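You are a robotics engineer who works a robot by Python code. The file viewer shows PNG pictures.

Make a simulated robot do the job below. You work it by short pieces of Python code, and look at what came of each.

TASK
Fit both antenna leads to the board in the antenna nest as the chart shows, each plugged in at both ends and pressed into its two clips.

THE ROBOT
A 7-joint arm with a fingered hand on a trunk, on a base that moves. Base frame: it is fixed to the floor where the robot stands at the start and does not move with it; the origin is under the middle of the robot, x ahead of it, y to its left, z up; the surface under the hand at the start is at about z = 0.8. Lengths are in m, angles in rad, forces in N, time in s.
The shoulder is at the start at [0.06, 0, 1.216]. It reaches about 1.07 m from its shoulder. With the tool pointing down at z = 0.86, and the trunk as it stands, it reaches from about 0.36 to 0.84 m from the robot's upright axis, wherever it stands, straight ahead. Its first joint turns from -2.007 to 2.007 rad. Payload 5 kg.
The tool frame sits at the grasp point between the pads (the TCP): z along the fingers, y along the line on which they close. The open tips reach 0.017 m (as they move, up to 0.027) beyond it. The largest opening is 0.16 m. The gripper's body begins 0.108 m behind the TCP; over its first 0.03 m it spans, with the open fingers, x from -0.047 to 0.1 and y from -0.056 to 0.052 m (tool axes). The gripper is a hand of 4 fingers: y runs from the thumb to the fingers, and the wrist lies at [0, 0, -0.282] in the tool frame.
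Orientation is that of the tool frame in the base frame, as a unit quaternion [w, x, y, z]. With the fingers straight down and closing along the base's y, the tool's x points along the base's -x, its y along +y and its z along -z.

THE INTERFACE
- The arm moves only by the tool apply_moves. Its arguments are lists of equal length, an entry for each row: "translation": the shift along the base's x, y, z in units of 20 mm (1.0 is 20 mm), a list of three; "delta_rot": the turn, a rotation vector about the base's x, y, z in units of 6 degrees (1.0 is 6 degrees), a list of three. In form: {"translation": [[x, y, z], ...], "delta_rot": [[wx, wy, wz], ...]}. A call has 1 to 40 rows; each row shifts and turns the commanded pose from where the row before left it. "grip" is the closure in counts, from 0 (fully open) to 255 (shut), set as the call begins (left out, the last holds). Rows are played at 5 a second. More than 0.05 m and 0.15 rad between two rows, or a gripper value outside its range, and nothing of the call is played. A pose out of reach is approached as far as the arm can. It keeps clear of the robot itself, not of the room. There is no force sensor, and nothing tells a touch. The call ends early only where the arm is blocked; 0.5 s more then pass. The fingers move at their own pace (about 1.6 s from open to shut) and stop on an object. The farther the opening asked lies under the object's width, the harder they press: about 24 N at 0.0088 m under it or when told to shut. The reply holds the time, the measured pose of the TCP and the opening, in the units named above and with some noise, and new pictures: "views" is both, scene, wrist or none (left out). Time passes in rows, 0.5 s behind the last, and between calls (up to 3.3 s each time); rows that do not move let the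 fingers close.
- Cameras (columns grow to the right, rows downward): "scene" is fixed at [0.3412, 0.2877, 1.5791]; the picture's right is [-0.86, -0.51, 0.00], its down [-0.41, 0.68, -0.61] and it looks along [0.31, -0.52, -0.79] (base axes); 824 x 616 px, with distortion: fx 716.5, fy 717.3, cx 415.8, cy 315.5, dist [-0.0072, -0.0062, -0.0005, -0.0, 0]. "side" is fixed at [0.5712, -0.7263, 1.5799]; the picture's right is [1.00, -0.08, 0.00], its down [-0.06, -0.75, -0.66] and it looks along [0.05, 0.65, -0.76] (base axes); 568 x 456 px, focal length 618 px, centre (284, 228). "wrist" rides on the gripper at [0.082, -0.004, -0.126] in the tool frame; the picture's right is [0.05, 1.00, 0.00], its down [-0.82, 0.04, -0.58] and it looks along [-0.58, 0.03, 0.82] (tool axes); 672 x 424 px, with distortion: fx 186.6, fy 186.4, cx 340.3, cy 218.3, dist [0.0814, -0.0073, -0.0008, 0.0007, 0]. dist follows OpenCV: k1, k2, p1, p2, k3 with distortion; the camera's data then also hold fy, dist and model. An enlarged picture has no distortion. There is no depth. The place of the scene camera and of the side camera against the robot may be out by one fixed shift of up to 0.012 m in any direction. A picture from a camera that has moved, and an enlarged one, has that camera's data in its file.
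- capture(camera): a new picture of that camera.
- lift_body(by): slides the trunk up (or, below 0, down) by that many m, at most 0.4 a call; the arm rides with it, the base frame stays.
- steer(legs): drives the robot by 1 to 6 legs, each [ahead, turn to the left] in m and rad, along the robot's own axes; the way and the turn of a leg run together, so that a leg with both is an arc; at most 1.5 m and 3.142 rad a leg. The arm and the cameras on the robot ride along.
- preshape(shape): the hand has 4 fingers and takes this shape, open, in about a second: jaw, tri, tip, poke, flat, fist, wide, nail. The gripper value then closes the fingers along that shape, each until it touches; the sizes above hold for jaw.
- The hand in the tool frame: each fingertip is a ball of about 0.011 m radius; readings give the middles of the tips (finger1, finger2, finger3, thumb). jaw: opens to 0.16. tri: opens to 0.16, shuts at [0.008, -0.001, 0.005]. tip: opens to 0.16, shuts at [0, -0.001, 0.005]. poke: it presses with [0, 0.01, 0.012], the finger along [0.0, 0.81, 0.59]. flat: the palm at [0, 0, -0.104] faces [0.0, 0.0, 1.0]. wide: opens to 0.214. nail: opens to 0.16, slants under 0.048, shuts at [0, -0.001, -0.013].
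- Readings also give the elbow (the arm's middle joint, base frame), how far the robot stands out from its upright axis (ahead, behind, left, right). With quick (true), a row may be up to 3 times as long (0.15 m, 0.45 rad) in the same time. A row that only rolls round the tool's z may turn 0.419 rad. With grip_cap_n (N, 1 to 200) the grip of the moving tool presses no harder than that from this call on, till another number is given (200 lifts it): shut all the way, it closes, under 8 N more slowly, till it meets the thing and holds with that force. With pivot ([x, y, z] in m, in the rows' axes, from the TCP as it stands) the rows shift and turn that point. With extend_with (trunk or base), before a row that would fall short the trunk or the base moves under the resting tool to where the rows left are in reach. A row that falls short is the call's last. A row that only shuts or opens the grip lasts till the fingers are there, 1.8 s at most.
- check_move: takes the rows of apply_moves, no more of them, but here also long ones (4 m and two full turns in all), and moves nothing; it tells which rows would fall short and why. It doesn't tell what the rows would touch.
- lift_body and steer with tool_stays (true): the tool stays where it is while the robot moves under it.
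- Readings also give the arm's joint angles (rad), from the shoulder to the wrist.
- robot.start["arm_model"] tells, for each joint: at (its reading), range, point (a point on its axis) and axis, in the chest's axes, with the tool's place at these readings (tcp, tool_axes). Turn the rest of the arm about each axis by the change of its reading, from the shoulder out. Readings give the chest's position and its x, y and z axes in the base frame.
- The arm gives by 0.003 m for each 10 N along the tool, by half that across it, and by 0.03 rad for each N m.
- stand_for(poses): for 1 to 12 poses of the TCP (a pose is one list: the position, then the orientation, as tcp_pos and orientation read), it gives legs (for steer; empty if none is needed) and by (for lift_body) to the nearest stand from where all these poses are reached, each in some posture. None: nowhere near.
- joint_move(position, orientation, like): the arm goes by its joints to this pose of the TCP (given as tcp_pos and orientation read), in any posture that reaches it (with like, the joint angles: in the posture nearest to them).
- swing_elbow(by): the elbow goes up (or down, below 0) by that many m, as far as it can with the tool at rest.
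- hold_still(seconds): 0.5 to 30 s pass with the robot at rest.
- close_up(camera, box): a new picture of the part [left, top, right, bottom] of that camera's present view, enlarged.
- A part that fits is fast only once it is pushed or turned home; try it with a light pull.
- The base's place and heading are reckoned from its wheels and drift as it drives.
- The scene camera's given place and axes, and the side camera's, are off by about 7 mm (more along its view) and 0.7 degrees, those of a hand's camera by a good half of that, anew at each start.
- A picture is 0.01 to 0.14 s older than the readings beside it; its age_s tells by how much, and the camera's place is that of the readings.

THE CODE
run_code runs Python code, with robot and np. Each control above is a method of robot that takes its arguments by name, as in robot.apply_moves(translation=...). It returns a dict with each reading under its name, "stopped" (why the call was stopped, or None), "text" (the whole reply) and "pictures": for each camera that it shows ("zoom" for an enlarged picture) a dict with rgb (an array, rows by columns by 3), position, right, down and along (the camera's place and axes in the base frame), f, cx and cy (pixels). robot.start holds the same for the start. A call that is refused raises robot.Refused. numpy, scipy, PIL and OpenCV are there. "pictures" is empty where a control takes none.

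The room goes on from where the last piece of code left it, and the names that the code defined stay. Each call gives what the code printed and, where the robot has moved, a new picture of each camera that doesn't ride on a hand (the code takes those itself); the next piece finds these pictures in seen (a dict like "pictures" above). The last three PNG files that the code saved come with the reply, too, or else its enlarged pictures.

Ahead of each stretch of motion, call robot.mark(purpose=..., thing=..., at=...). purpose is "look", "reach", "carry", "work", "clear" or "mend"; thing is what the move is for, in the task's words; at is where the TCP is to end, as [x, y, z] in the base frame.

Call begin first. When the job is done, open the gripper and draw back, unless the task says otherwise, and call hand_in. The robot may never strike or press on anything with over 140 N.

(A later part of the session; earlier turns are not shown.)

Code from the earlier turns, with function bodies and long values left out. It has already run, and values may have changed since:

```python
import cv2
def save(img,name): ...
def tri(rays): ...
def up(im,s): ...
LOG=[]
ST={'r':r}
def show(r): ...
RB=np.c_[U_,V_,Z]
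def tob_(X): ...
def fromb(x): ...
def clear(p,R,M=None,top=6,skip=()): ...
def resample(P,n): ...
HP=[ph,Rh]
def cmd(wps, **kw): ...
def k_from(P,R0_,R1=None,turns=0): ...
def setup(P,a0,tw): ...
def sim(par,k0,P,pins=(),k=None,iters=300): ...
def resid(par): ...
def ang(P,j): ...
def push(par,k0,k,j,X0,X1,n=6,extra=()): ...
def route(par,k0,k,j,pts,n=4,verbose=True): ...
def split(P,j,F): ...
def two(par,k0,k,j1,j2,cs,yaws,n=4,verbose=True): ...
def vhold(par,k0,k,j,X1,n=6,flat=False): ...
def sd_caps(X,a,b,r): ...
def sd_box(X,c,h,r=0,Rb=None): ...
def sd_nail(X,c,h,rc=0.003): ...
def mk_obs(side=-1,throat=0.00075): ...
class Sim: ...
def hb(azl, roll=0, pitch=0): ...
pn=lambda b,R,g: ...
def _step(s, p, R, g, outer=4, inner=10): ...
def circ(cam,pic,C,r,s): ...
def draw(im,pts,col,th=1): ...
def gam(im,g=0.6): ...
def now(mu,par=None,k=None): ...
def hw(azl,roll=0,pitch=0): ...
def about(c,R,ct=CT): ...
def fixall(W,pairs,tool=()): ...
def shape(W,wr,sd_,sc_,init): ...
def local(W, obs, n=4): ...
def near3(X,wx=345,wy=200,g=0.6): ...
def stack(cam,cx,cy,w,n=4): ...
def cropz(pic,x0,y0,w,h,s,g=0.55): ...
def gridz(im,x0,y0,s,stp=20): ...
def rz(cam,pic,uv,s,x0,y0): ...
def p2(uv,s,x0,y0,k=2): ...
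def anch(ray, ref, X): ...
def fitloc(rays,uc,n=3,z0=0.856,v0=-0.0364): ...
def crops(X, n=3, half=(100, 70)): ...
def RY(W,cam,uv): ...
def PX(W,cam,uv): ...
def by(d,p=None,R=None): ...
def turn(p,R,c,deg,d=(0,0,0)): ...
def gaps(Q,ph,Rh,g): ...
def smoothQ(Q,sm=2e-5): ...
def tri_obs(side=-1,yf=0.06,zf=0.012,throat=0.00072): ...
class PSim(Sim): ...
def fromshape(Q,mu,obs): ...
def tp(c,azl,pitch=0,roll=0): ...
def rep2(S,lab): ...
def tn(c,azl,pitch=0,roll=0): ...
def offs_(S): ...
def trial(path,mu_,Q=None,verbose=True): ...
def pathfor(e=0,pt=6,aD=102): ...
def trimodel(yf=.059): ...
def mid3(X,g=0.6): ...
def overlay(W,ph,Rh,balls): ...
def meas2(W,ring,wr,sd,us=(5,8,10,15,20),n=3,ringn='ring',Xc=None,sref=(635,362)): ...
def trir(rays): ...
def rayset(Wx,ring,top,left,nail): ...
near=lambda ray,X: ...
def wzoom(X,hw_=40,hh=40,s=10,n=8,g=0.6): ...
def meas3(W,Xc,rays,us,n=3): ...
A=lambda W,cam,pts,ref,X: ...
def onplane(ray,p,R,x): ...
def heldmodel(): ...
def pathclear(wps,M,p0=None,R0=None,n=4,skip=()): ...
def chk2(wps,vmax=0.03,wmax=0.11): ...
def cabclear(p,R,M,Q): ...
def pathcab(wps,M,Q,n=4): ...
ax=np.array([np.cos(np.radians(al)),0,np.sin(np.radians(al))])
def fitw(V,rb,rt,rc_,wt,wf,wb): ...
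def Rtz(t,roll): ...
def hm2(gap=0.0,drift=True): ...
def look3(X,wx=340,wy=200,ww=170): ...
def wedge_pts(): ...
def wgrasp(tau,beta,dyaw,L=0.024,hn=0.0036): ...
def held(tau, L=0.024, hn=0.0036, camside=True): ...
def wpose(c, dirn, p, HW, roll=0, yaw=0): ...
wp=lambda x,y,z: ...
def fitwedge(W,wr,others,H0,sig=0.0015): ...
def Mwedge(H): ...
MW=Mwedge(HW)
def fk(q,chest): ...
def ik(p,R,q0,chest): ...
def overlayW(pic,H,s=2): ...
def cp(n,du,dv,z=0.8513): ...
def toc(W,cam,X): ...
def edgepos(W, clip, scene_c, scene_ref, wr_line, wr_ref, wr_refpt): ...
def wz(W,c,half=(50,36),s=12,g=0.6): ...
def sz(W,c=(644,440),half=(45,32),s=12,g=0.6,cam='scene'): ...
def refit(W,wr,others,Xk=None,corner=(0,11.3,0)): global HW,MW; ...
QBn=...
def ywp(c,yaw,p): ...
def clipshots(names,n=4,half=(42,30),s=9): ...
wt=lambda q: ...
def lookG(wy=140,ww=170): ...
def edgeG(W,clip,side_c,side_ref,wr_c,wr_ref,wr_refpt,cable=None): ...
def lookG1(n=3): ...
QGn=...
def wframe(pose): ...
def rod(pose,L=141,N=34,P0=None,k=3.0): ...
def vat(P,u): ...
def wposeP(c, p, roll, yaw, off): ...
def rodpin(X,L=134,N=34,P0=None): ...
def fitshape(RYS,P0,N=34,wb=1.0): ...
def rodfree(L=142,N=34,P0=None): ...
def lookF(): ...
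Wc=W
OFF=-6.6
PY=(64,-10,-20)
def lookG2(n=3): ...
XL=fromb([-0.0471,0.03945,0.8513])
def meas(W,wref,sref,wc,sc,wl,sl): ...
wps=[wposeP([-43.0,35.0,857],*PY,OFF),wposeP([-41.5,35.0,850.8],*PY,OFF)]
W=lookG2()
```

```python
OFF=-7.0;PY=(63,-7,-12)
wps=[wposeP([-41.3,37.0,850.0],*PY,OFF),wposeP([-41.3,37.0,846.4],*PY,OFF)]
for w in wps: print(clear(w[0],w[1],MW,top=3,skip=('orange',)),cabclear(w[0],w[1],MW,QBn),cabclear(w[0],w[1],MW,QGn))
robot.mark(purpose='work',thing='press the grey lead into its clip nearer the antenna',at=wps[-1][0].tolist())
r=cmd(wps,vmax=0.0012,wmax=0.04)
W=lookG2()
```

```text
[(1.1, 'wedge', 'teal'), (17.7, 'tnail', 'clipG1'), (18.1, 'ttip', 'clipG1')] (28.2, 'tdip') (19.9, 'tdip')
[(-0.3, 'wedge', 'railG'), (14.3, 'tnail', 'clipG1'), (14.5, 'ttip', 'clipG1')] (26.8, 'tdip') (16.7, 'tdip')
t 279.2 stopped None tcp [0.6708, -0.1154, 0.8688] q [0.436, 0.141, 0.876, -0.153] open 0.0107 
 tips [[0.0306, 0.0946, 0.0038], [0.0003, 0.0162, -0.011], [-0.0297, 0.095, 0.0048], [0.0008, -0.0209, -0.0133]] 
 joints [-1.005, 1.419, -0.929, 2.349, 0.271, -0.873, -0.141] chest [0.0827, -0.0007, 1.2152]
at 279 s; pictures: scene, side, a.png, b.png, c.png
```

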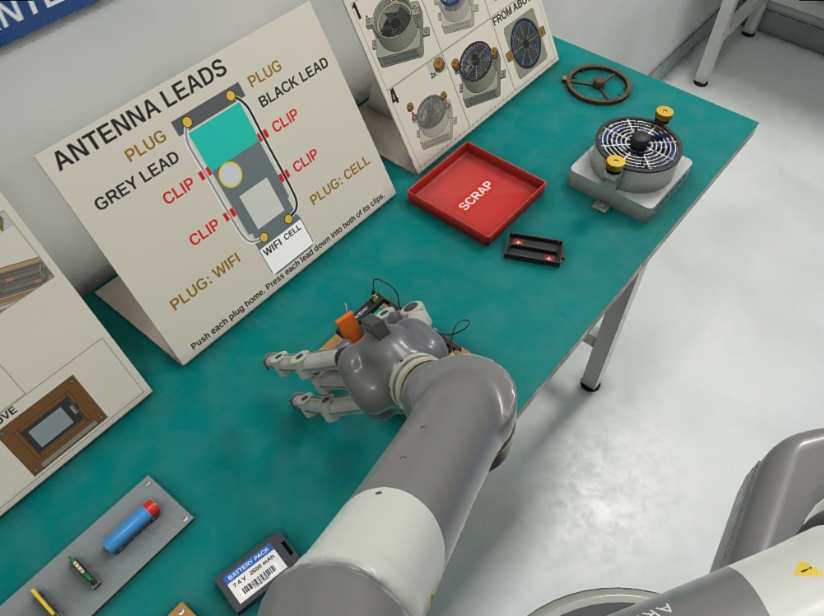

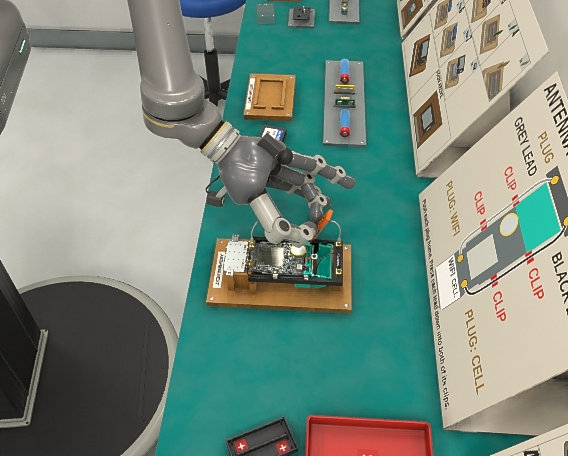

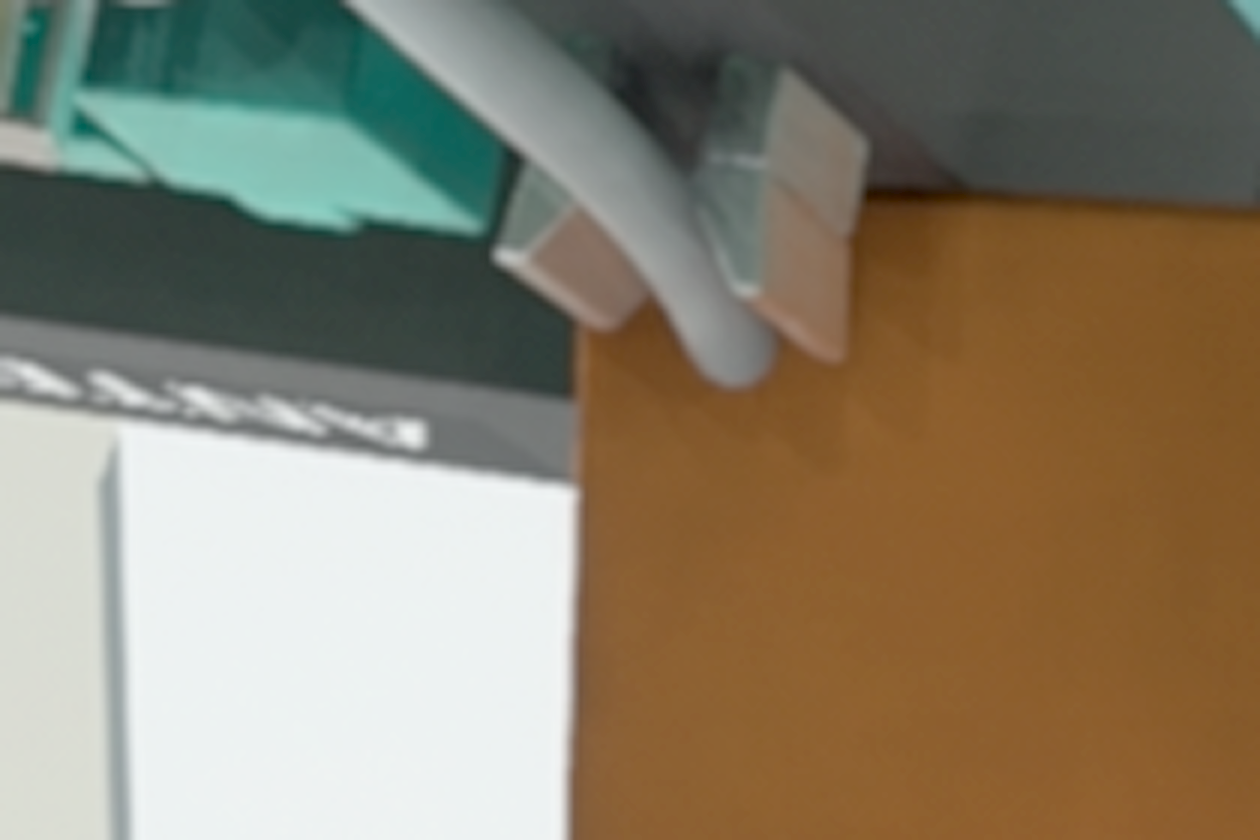

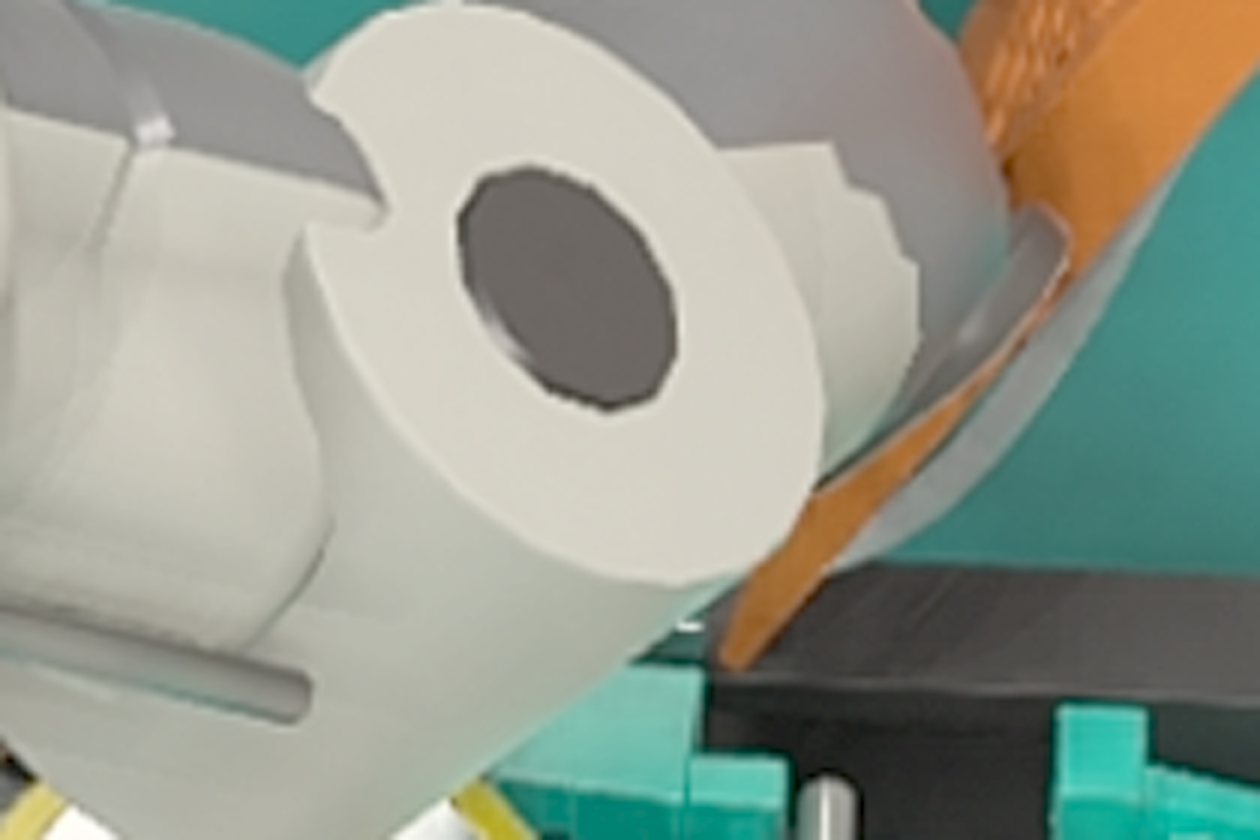

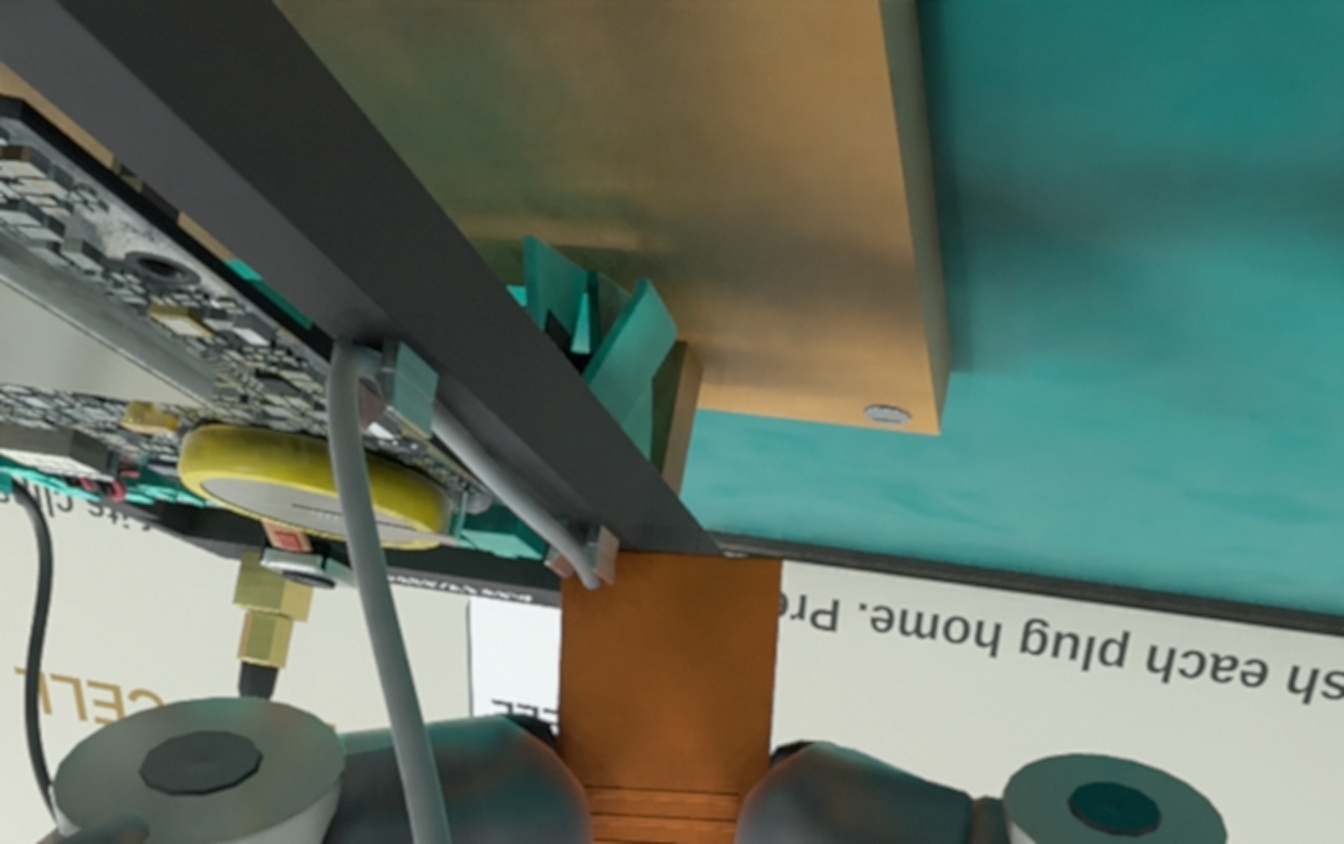

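```python
Wp=W
e,Rw=wframe((HP[0],HP[1]));d=-Rw[:,0]*8.5;print(d)
w=by(d)
robot.mark(purpose='mend',thing='free the grey lead from the tip of the wedge',at=w[0].tolist())
r=cmd([w],vmax=0.002,wmax=0.04)
W=lookG2()
```

```text
[3.7746 0.1267 7.6149]
t 280.9 stopped None tcp [0.6746, -0.1155, 0.877] q [0.435, 0.141, 0.876, -0.152] open 0.0107 
 tips [[0.0306, 0.0946, 0.0038], [0.0003, 0.0162, -0.011], [-0.0297, 0.095, 0.0048], [0.0008, -0.0209, -0.0133]] 
 joints [-1.004, 1.398, -0.942, 2.353, 0.246, -0.862, -0.147] chest [0.0828, -0.0008, 1.2151]
at 281 s; pictures: scene, side, a.png, b.png, c.png
```

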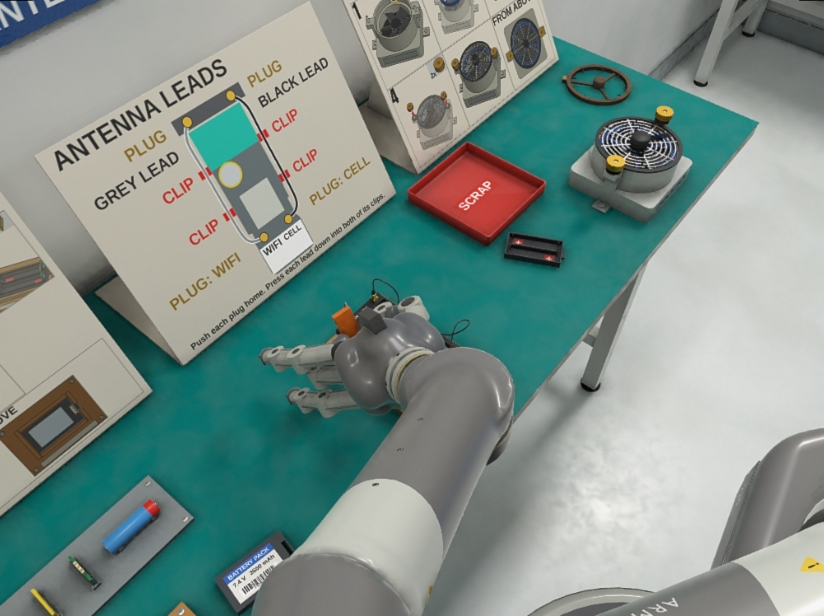

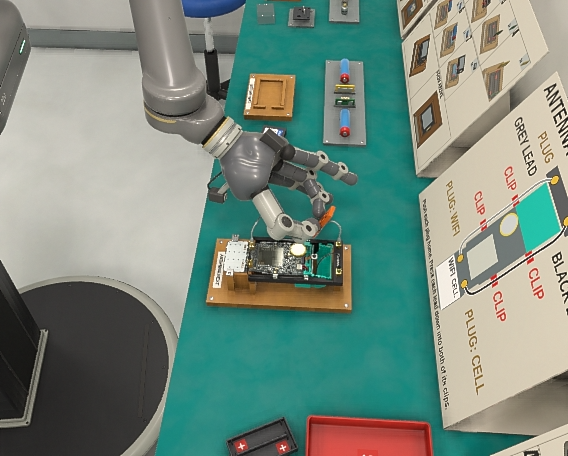

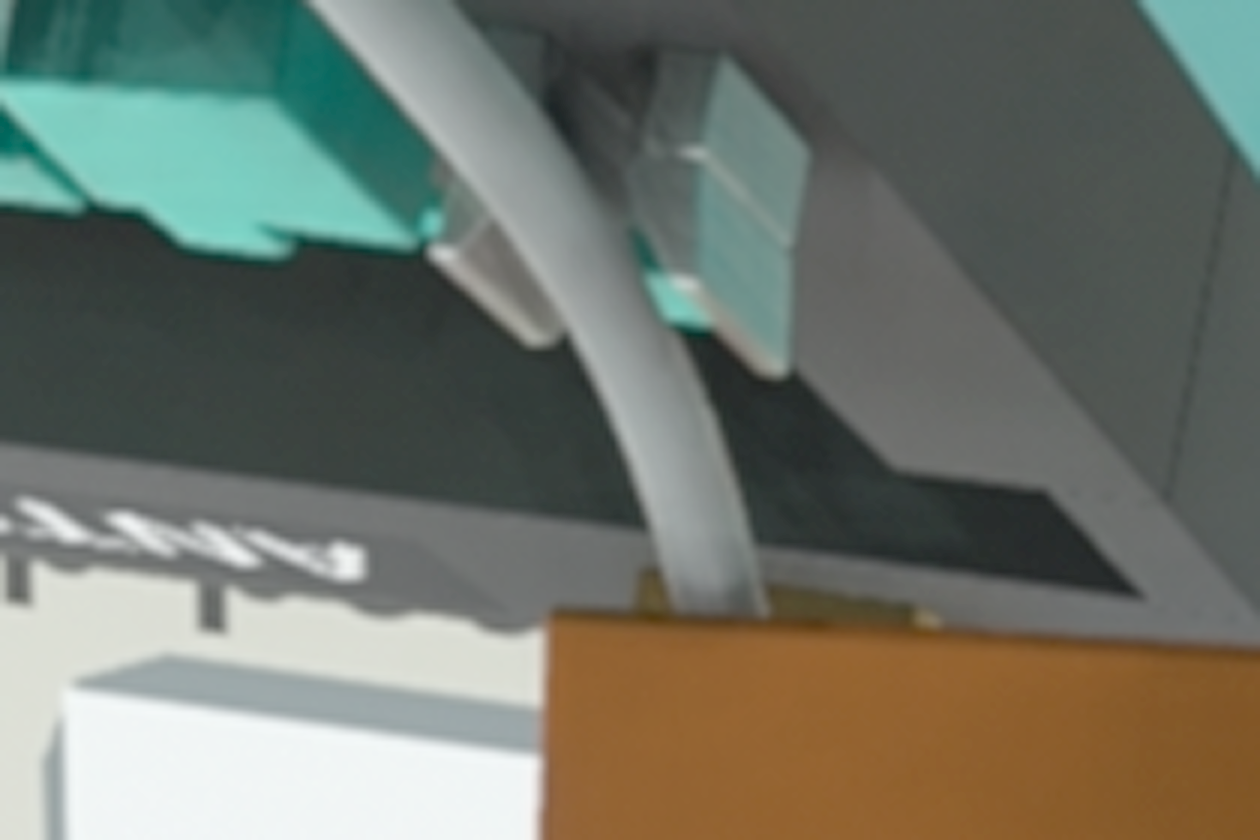

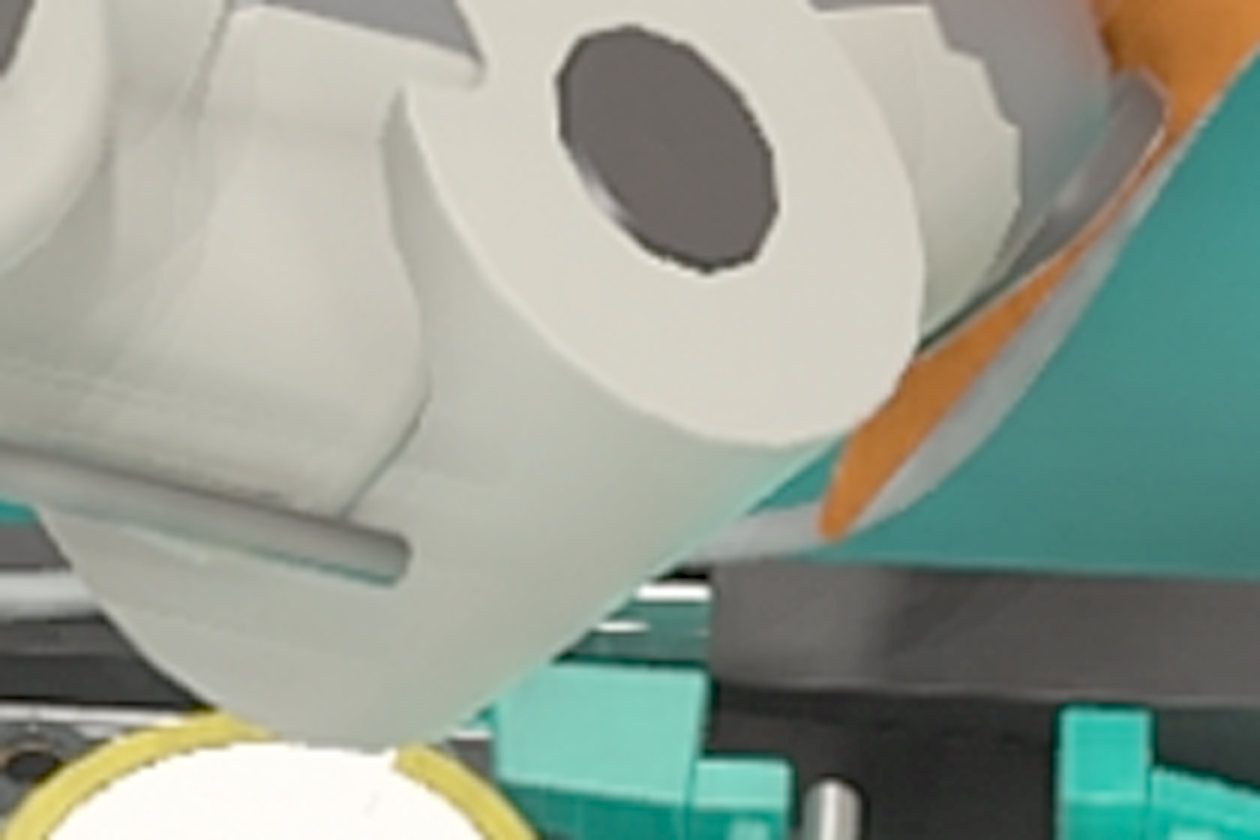

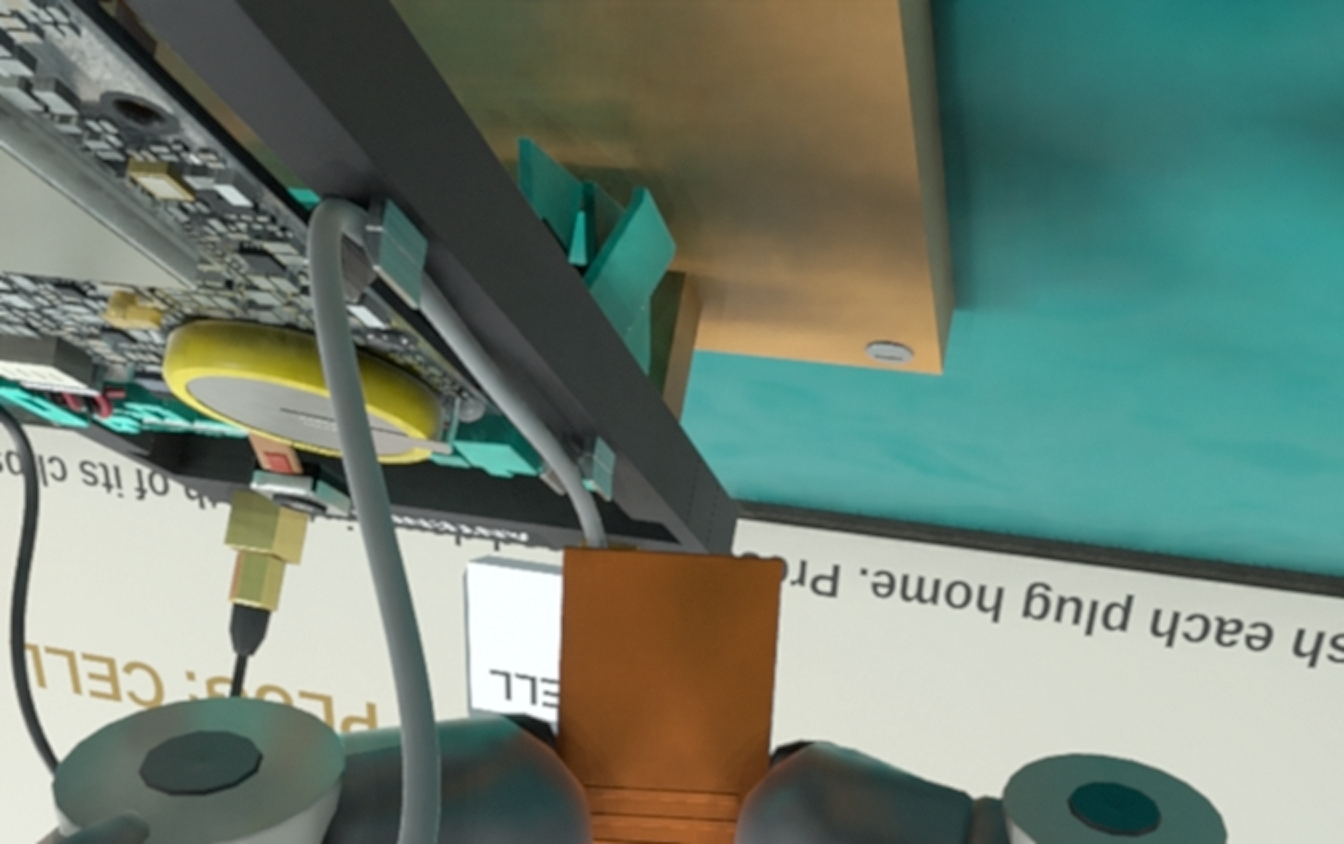

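```python
meas(W,(730,327),(643,495),(552,615),(830,540),[(385,0),(470,110),(550,215),(620,330),(675,440),(700,530),(720,612)],[(720,540),(760,535),(800,528)])
# centre line of the free grey lead from the earlier side picture, and its curvature
from scipy.ndimage import map_coordinates,gaussian_filter1d
im=Wc['side']['rgb'].astype(float);red=im[...,0]
pts=np.array([(300,722),(360,722),(410,712),(460,680),(520,635),(570,597),(615,560),(660,510),(710,460),(760,436),(800,433),(860,447),(930,483),(990,540),(1020,600),(1018,680)],float)/2-0.25
C=resample(np.c_[pts,np.zeros(len(pts))],500)[0][:,:2]
for it in range(3):
    Cs=gaussian_filter1d(C,4,axis=0,mode='nearest');t=np.gradient(Cs,axis=0);t/=np.linalg.norm(t,axis=1)[:,None];n=np.c_[-t[:,1],t[:,0]]
    o=np.linspace(-8,8,65);S=Cs[:,None]+n[:,None]*o[None,:,None];V=map_coordinates(red,[S[...,1],S[...,0]],order=1);V=np.clip(V-np.minimum(V[:,:4].mean(1),V[:,-4:].mean(1))[:,None]-15,0,60)
    C=Cs+n*((V*o).sum(1)/V.sum(1))[:,None]
Cs=gaussian_filter1d(C,3,axis=0,mode='nearest');d=np.diff(Cs,axis=0);ang=np.degrees(np.unwrap(np.arctan2(-d[:,1],d[:,0])));sl=np.cumsum(np.linalg.norm(d,axis=1))/4.1
import matplotlib;matplotlib.use('Agg');import matplotlib.pyplot as plt
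fig,ax=plt.subplots(2,1,figsize=(13,8));ax[0].plot(sl,ang);ax[1].plot(sl[5:-5],np.gradient(gaussian_filter1d(ang,2),sl)[5:-5]);[a.grid() for a in ax];plt.savefig('a.png');plt.close()
Pn=stack('wrist',295,215,112,4);save(gam(up(Pn['rgb'],2),.7),'b')
```

```text
corner [-39.4  33.9 855.7] [0.1 0.1] minus model [-1.   1.   1.2]
(720, 540) [649. 382.] [-43.9  36.8 851.8] 0.01
(760, 535) [670. 427.] [-42.3  36.8 852.2] 0.03
(800, 528) [686. 474.] [-40.7  36.8 852.8] 0.02
Traceback (most recent call last):
  File "code303", line 12, in <module>
    import matplotlib;matplotlib.use('Agg');import matplotlib.pyplot as plt
    ^^^^^^^^^^^^^^^^^
ModuleNotFoundError: No module named 'matplotlib'
at 281 s; pictures: none, as the robot has not moved
```

```python
def plot(xs,ys,name,W_=1300,H_=400):
    ims=[]
    for x,y in zip(xs,ys):
        I=np.full((H_,W_,3),255,np.uint8);X_=(x-xs[0].min())/np.ptp(xs[0])*(W_-20)+10;Y_=H_-10-(y-y.min())/np.ptp(y)*(H_-20)
        for g in range(0,int(xs[0].max()),10):
            gx=int((g-xs[0].min())/np.ptp(xs[0])*(W_-20)+10);cv2.line(I,(gx,0),(gx,H_),(210,210,210));cv2.putText(I,str(g),(gx,15),0,0.5,(0,0,0))
        cv2.polylines(I,[np.c_[X_,Y_].astype(np.int32)],False,(200,0,0),1,cv2.LINE_AA);ims.append(I)
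    save(np.vstack(ims),name)
plot([sl,sl[5:-5]],[ang,np.gradient(gaussian_filter1d(ang,2),sl)[5:-5]],'a')
Pn=stack('wrist',295,215,112,4);save(gam(up(Pn['rgb'],2),.7),'b')
```

```text
at 281 s; pictures: a.png, b.png
```

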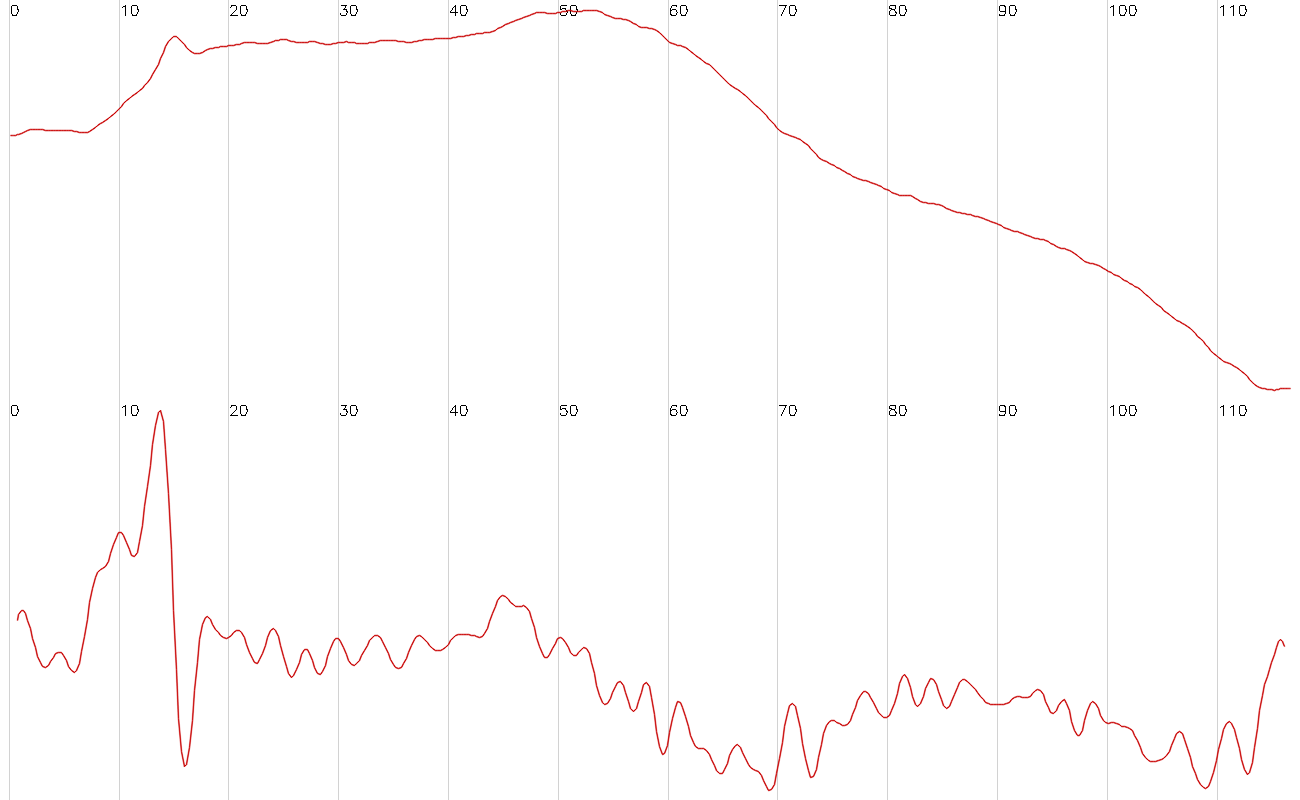

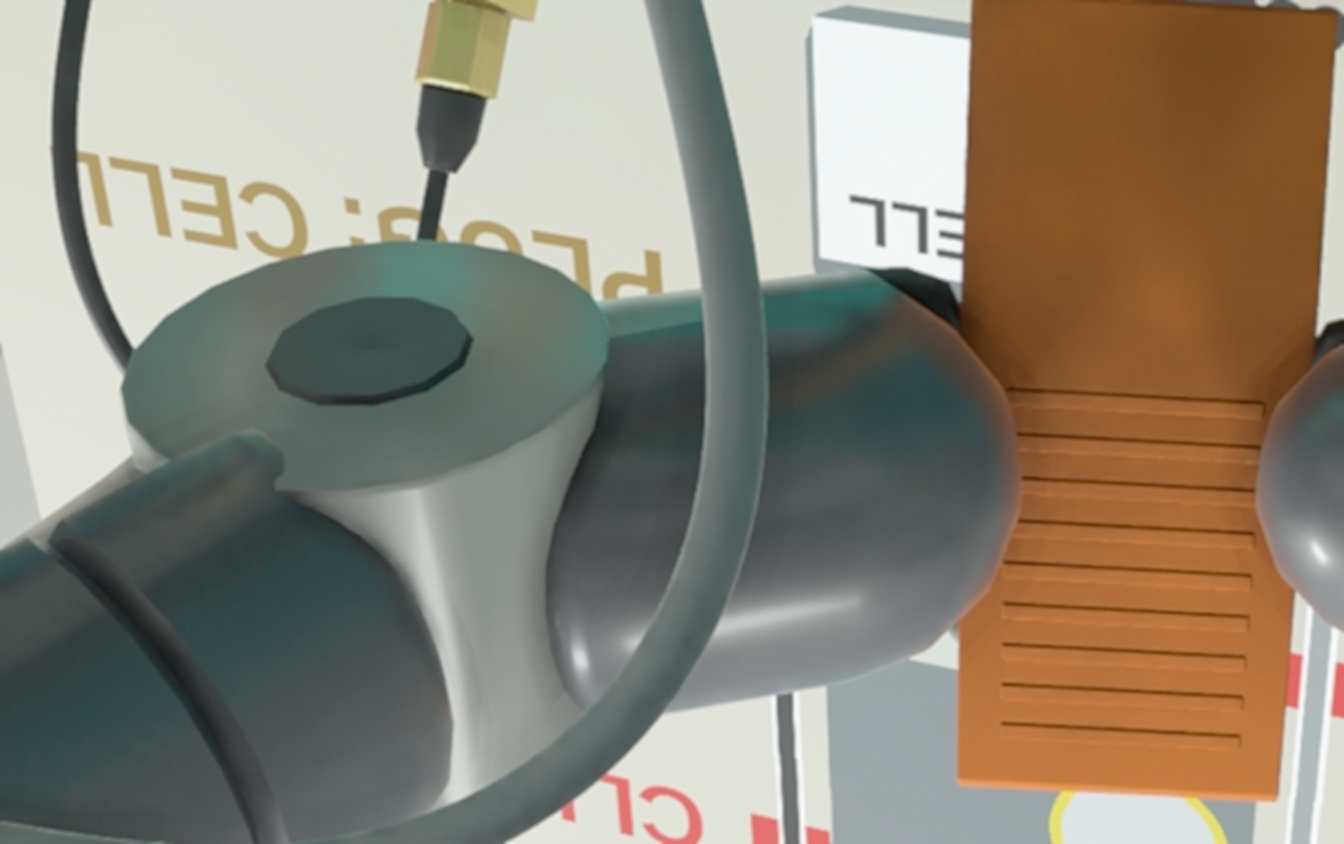

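```python
OFF=-8.3
e,Rw=wframe((HP[0],HP[1]));cur=e-Rw[:,1]*OFF;print('model point now',cur.round(2))
PY=(62,-6,-9)
tgt=cur+np.array([-4.2,-0.2,-3.4])
wps=[wposeP(tgt,*PY,OFF)]
print(clear(wps[0][0],wps[0][1],MW,top=3,skip=('orange',)),cabclear(*wps[0],MW,QGn))
robot.mark(purpose='work',thing='press the grey lead into its clip nearer the antenna',at=wps[-1][0].tolist())
r=cmd(wps,vmax=0.002,wmax=0.03)
W=lookG2()
```

```text
model point now [-37.8   35.86 854.17]
[(1.0, 'wedge', 'clipG1'), (18.2, 'tnail', 'clipG1'), (18.7, 'ttip', 'coin')] (22.6, 'palm')
t 282.2 stopped None tcp [0.6698, -0.1154, 0.8714] q [0.427, 0.12, 0.886, -0.134] open 0.0107 
 tips [[0.0306, 0.0946, 0.0038], [0.0003, 0.0162, -0.011], [-0.0297, 0.095, 0.0048], [0.0008, -0.0209, -0.0133]] 
 joints [-0.972, 1.407, -0.944, 2.365, 0.213, -0.96, -0.112] chest [0.0829, -0.0, 1.2172]
at 282 s; pictures: scene, side, a.png, b.png, c.png
```

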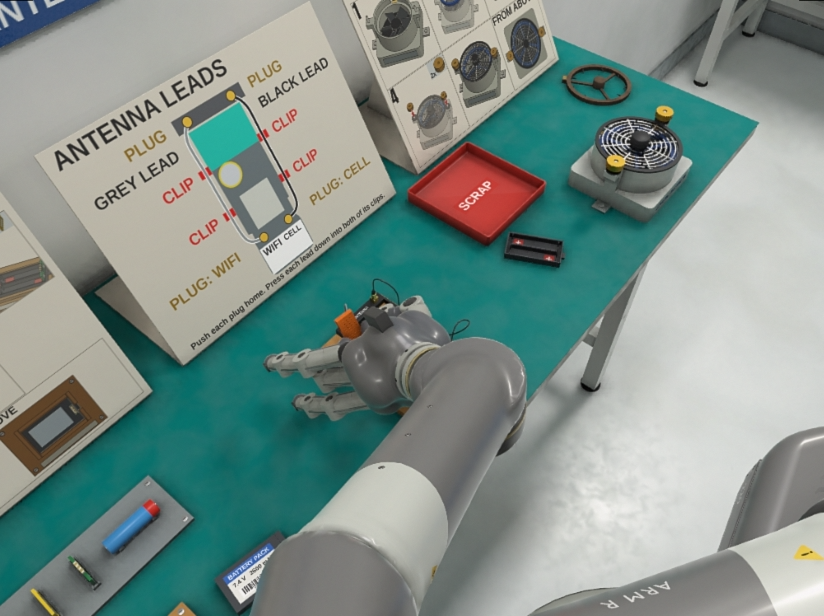

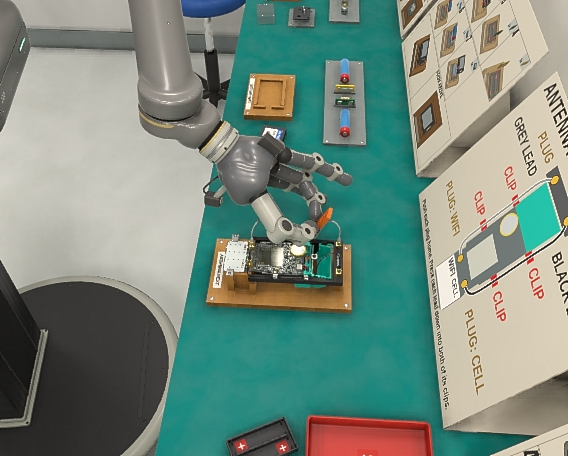

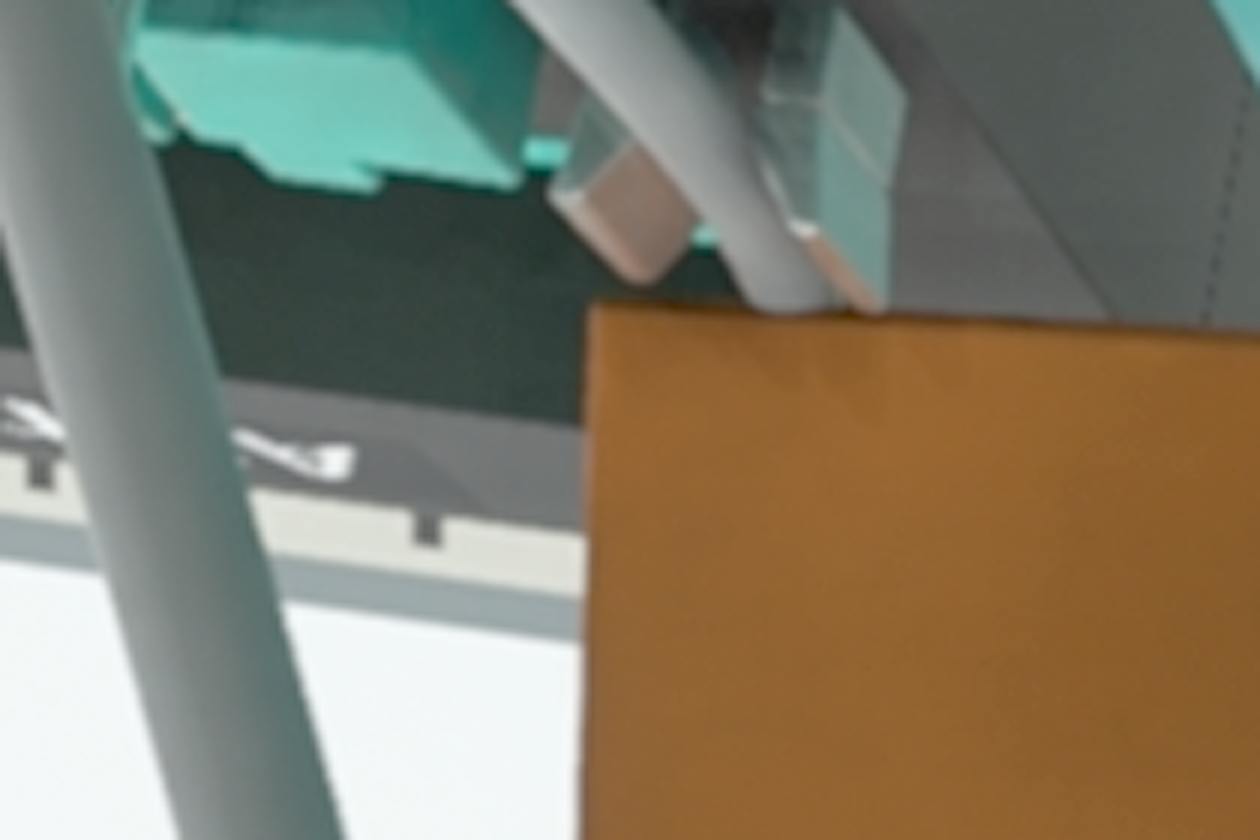

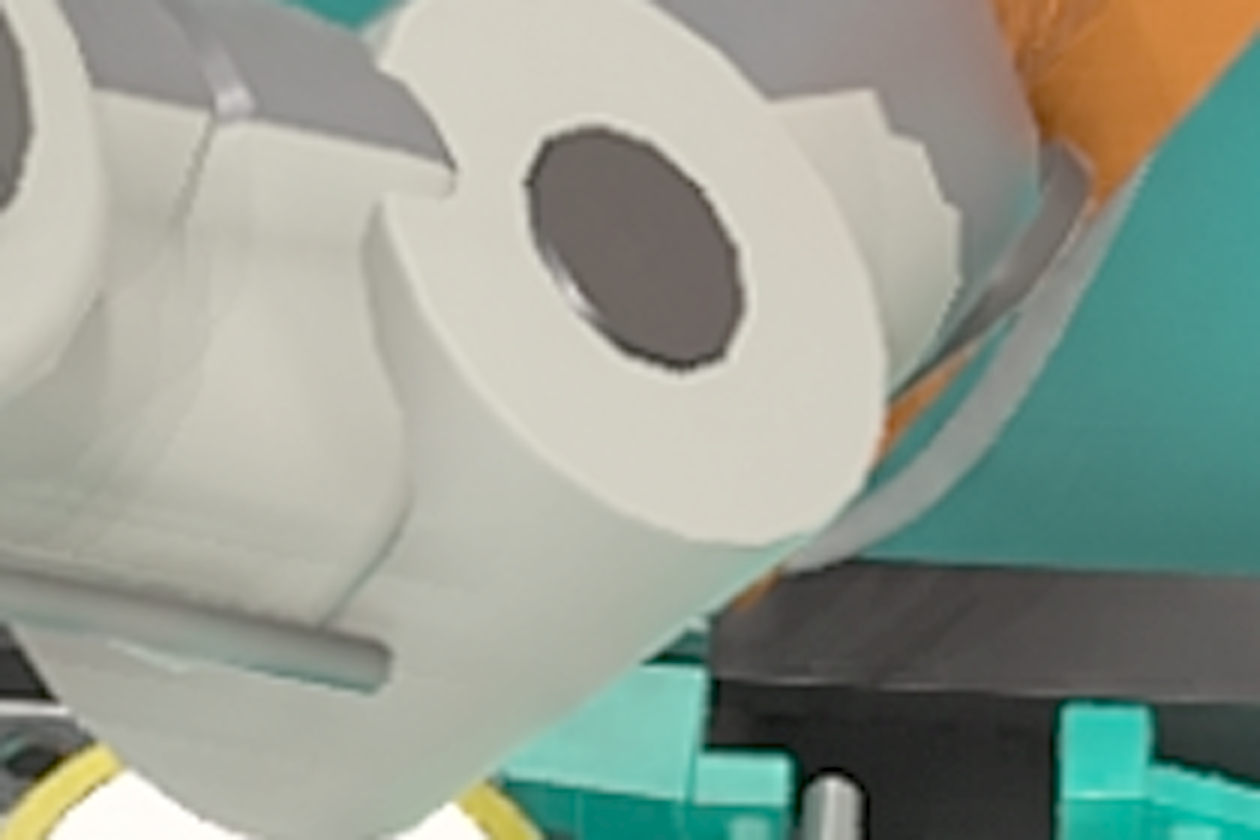

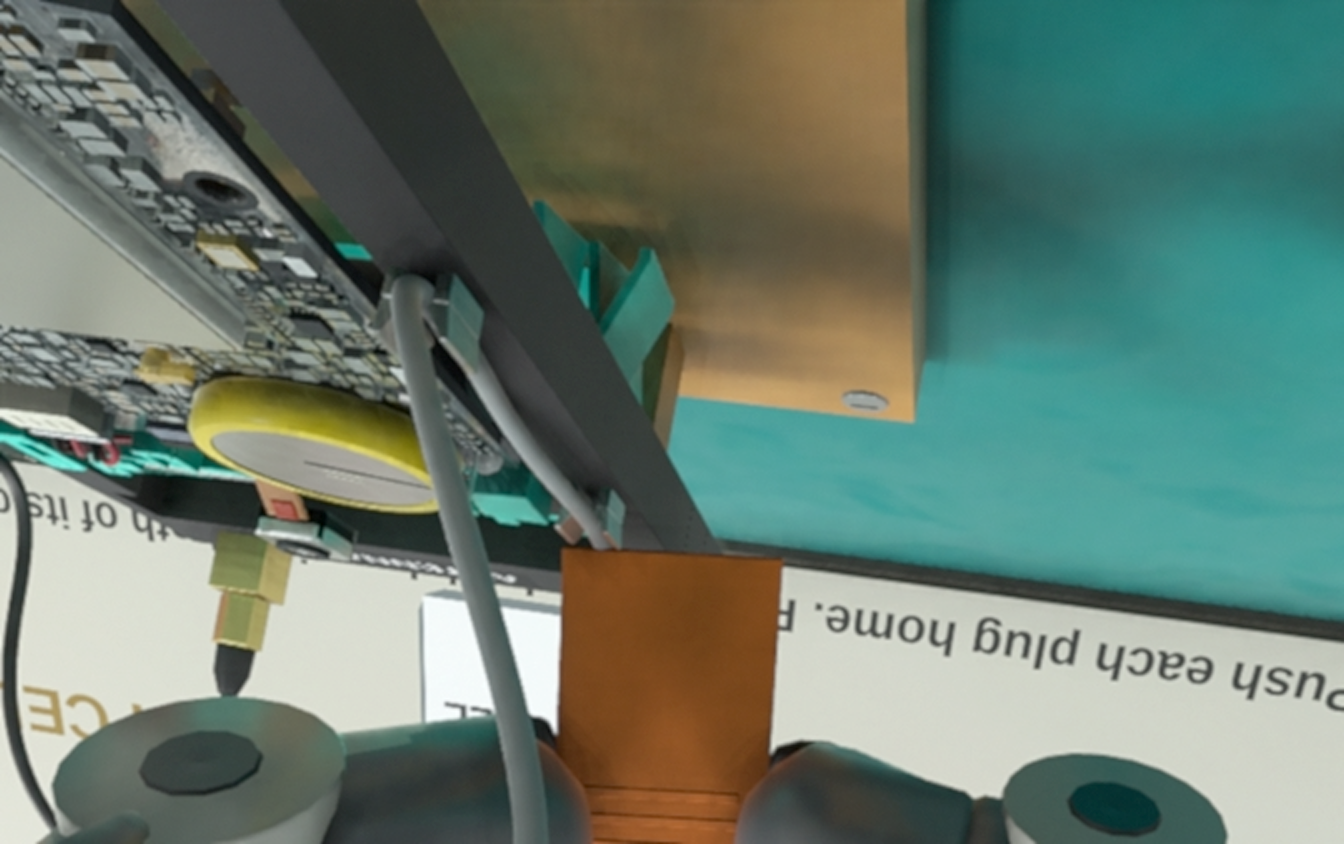

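```python
meas(W,(840,272),(644,492),(590,302),(735,610),None,None)
rw=RY(W,'wrist',(840,272))
for u_ in(-43.6,-43.0,-42.4):
    o,d=anch(RY(W,'wrist',(590,302)),rw,XL);Y=o+d*((fromb([u_/1000,0,0.85])-o)@RB[:,0])/(d@RB[:,0]);print((tob_(Y)*1000).round(2))
save(cropz(W['side'],W['o']['side'][1]+100,W['o']['side'][2]+75,60,45,18,0.6),'b')
```

```text
corner [-43.2  33.2 851.6] [0.04 0.04] minus model [-0.7  0.5  0.5]
[-43.6   33.37 851.75]
[-43.    33.18 851.61]
[-42.4   32.99 851.47]
at 282 s; pictures: b.png
```

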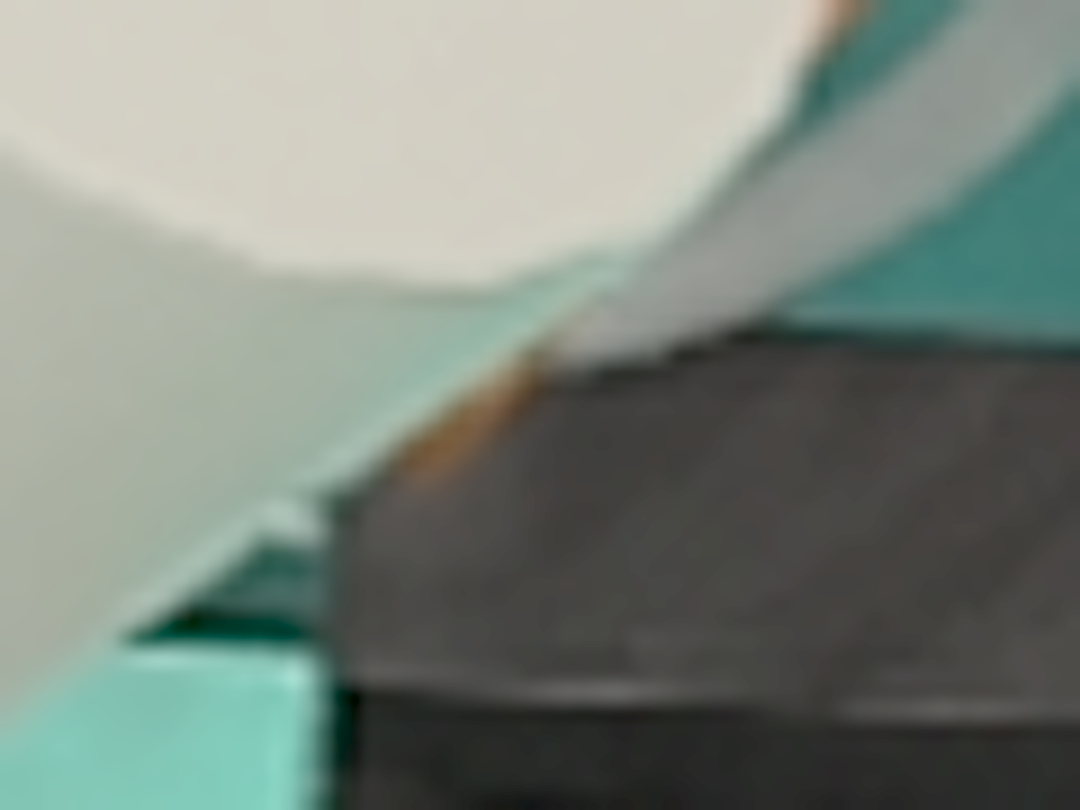

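```python
def rowsb(ds,**kw):
    T=[(RB@np.array(d)/1000/0.02).tolist() for d in ds];r=robot.apply_moves(translation=T,delta_rot=[[0,0,0]]*len(T),**kw);ST['r']=r;LOG.append(r)
    HP[0]=HP[0]+RB@np.sum(ds,0)/1000;show(r);return r
r=rowsb([(-0.7,0,-0.5),(-0.2,0,-1.8),(0,0,-1.6)])
W=lookG2()
```

```text
t 283.1 stopped None tcp [0.6702, -0.1151, 0.8693] q [0.428, 0.12, 0.886, -0.134] open 0.0107 
 tips [[0.0306, 0.0946, 0.0038], [0.0003, 0.0162, -0.011], [-0.0297, 0.095, 0.0048], [0.0008, -0.0209, -0.0133]] 
 joints [-0.97, 1.415, -0.937, 2.361, 0.223, -0.963, -0.112] chest [0.0829, 0.0001, 1.2172]
at 283 s; pictures: scene, side, a.png, b.png, c.png
```

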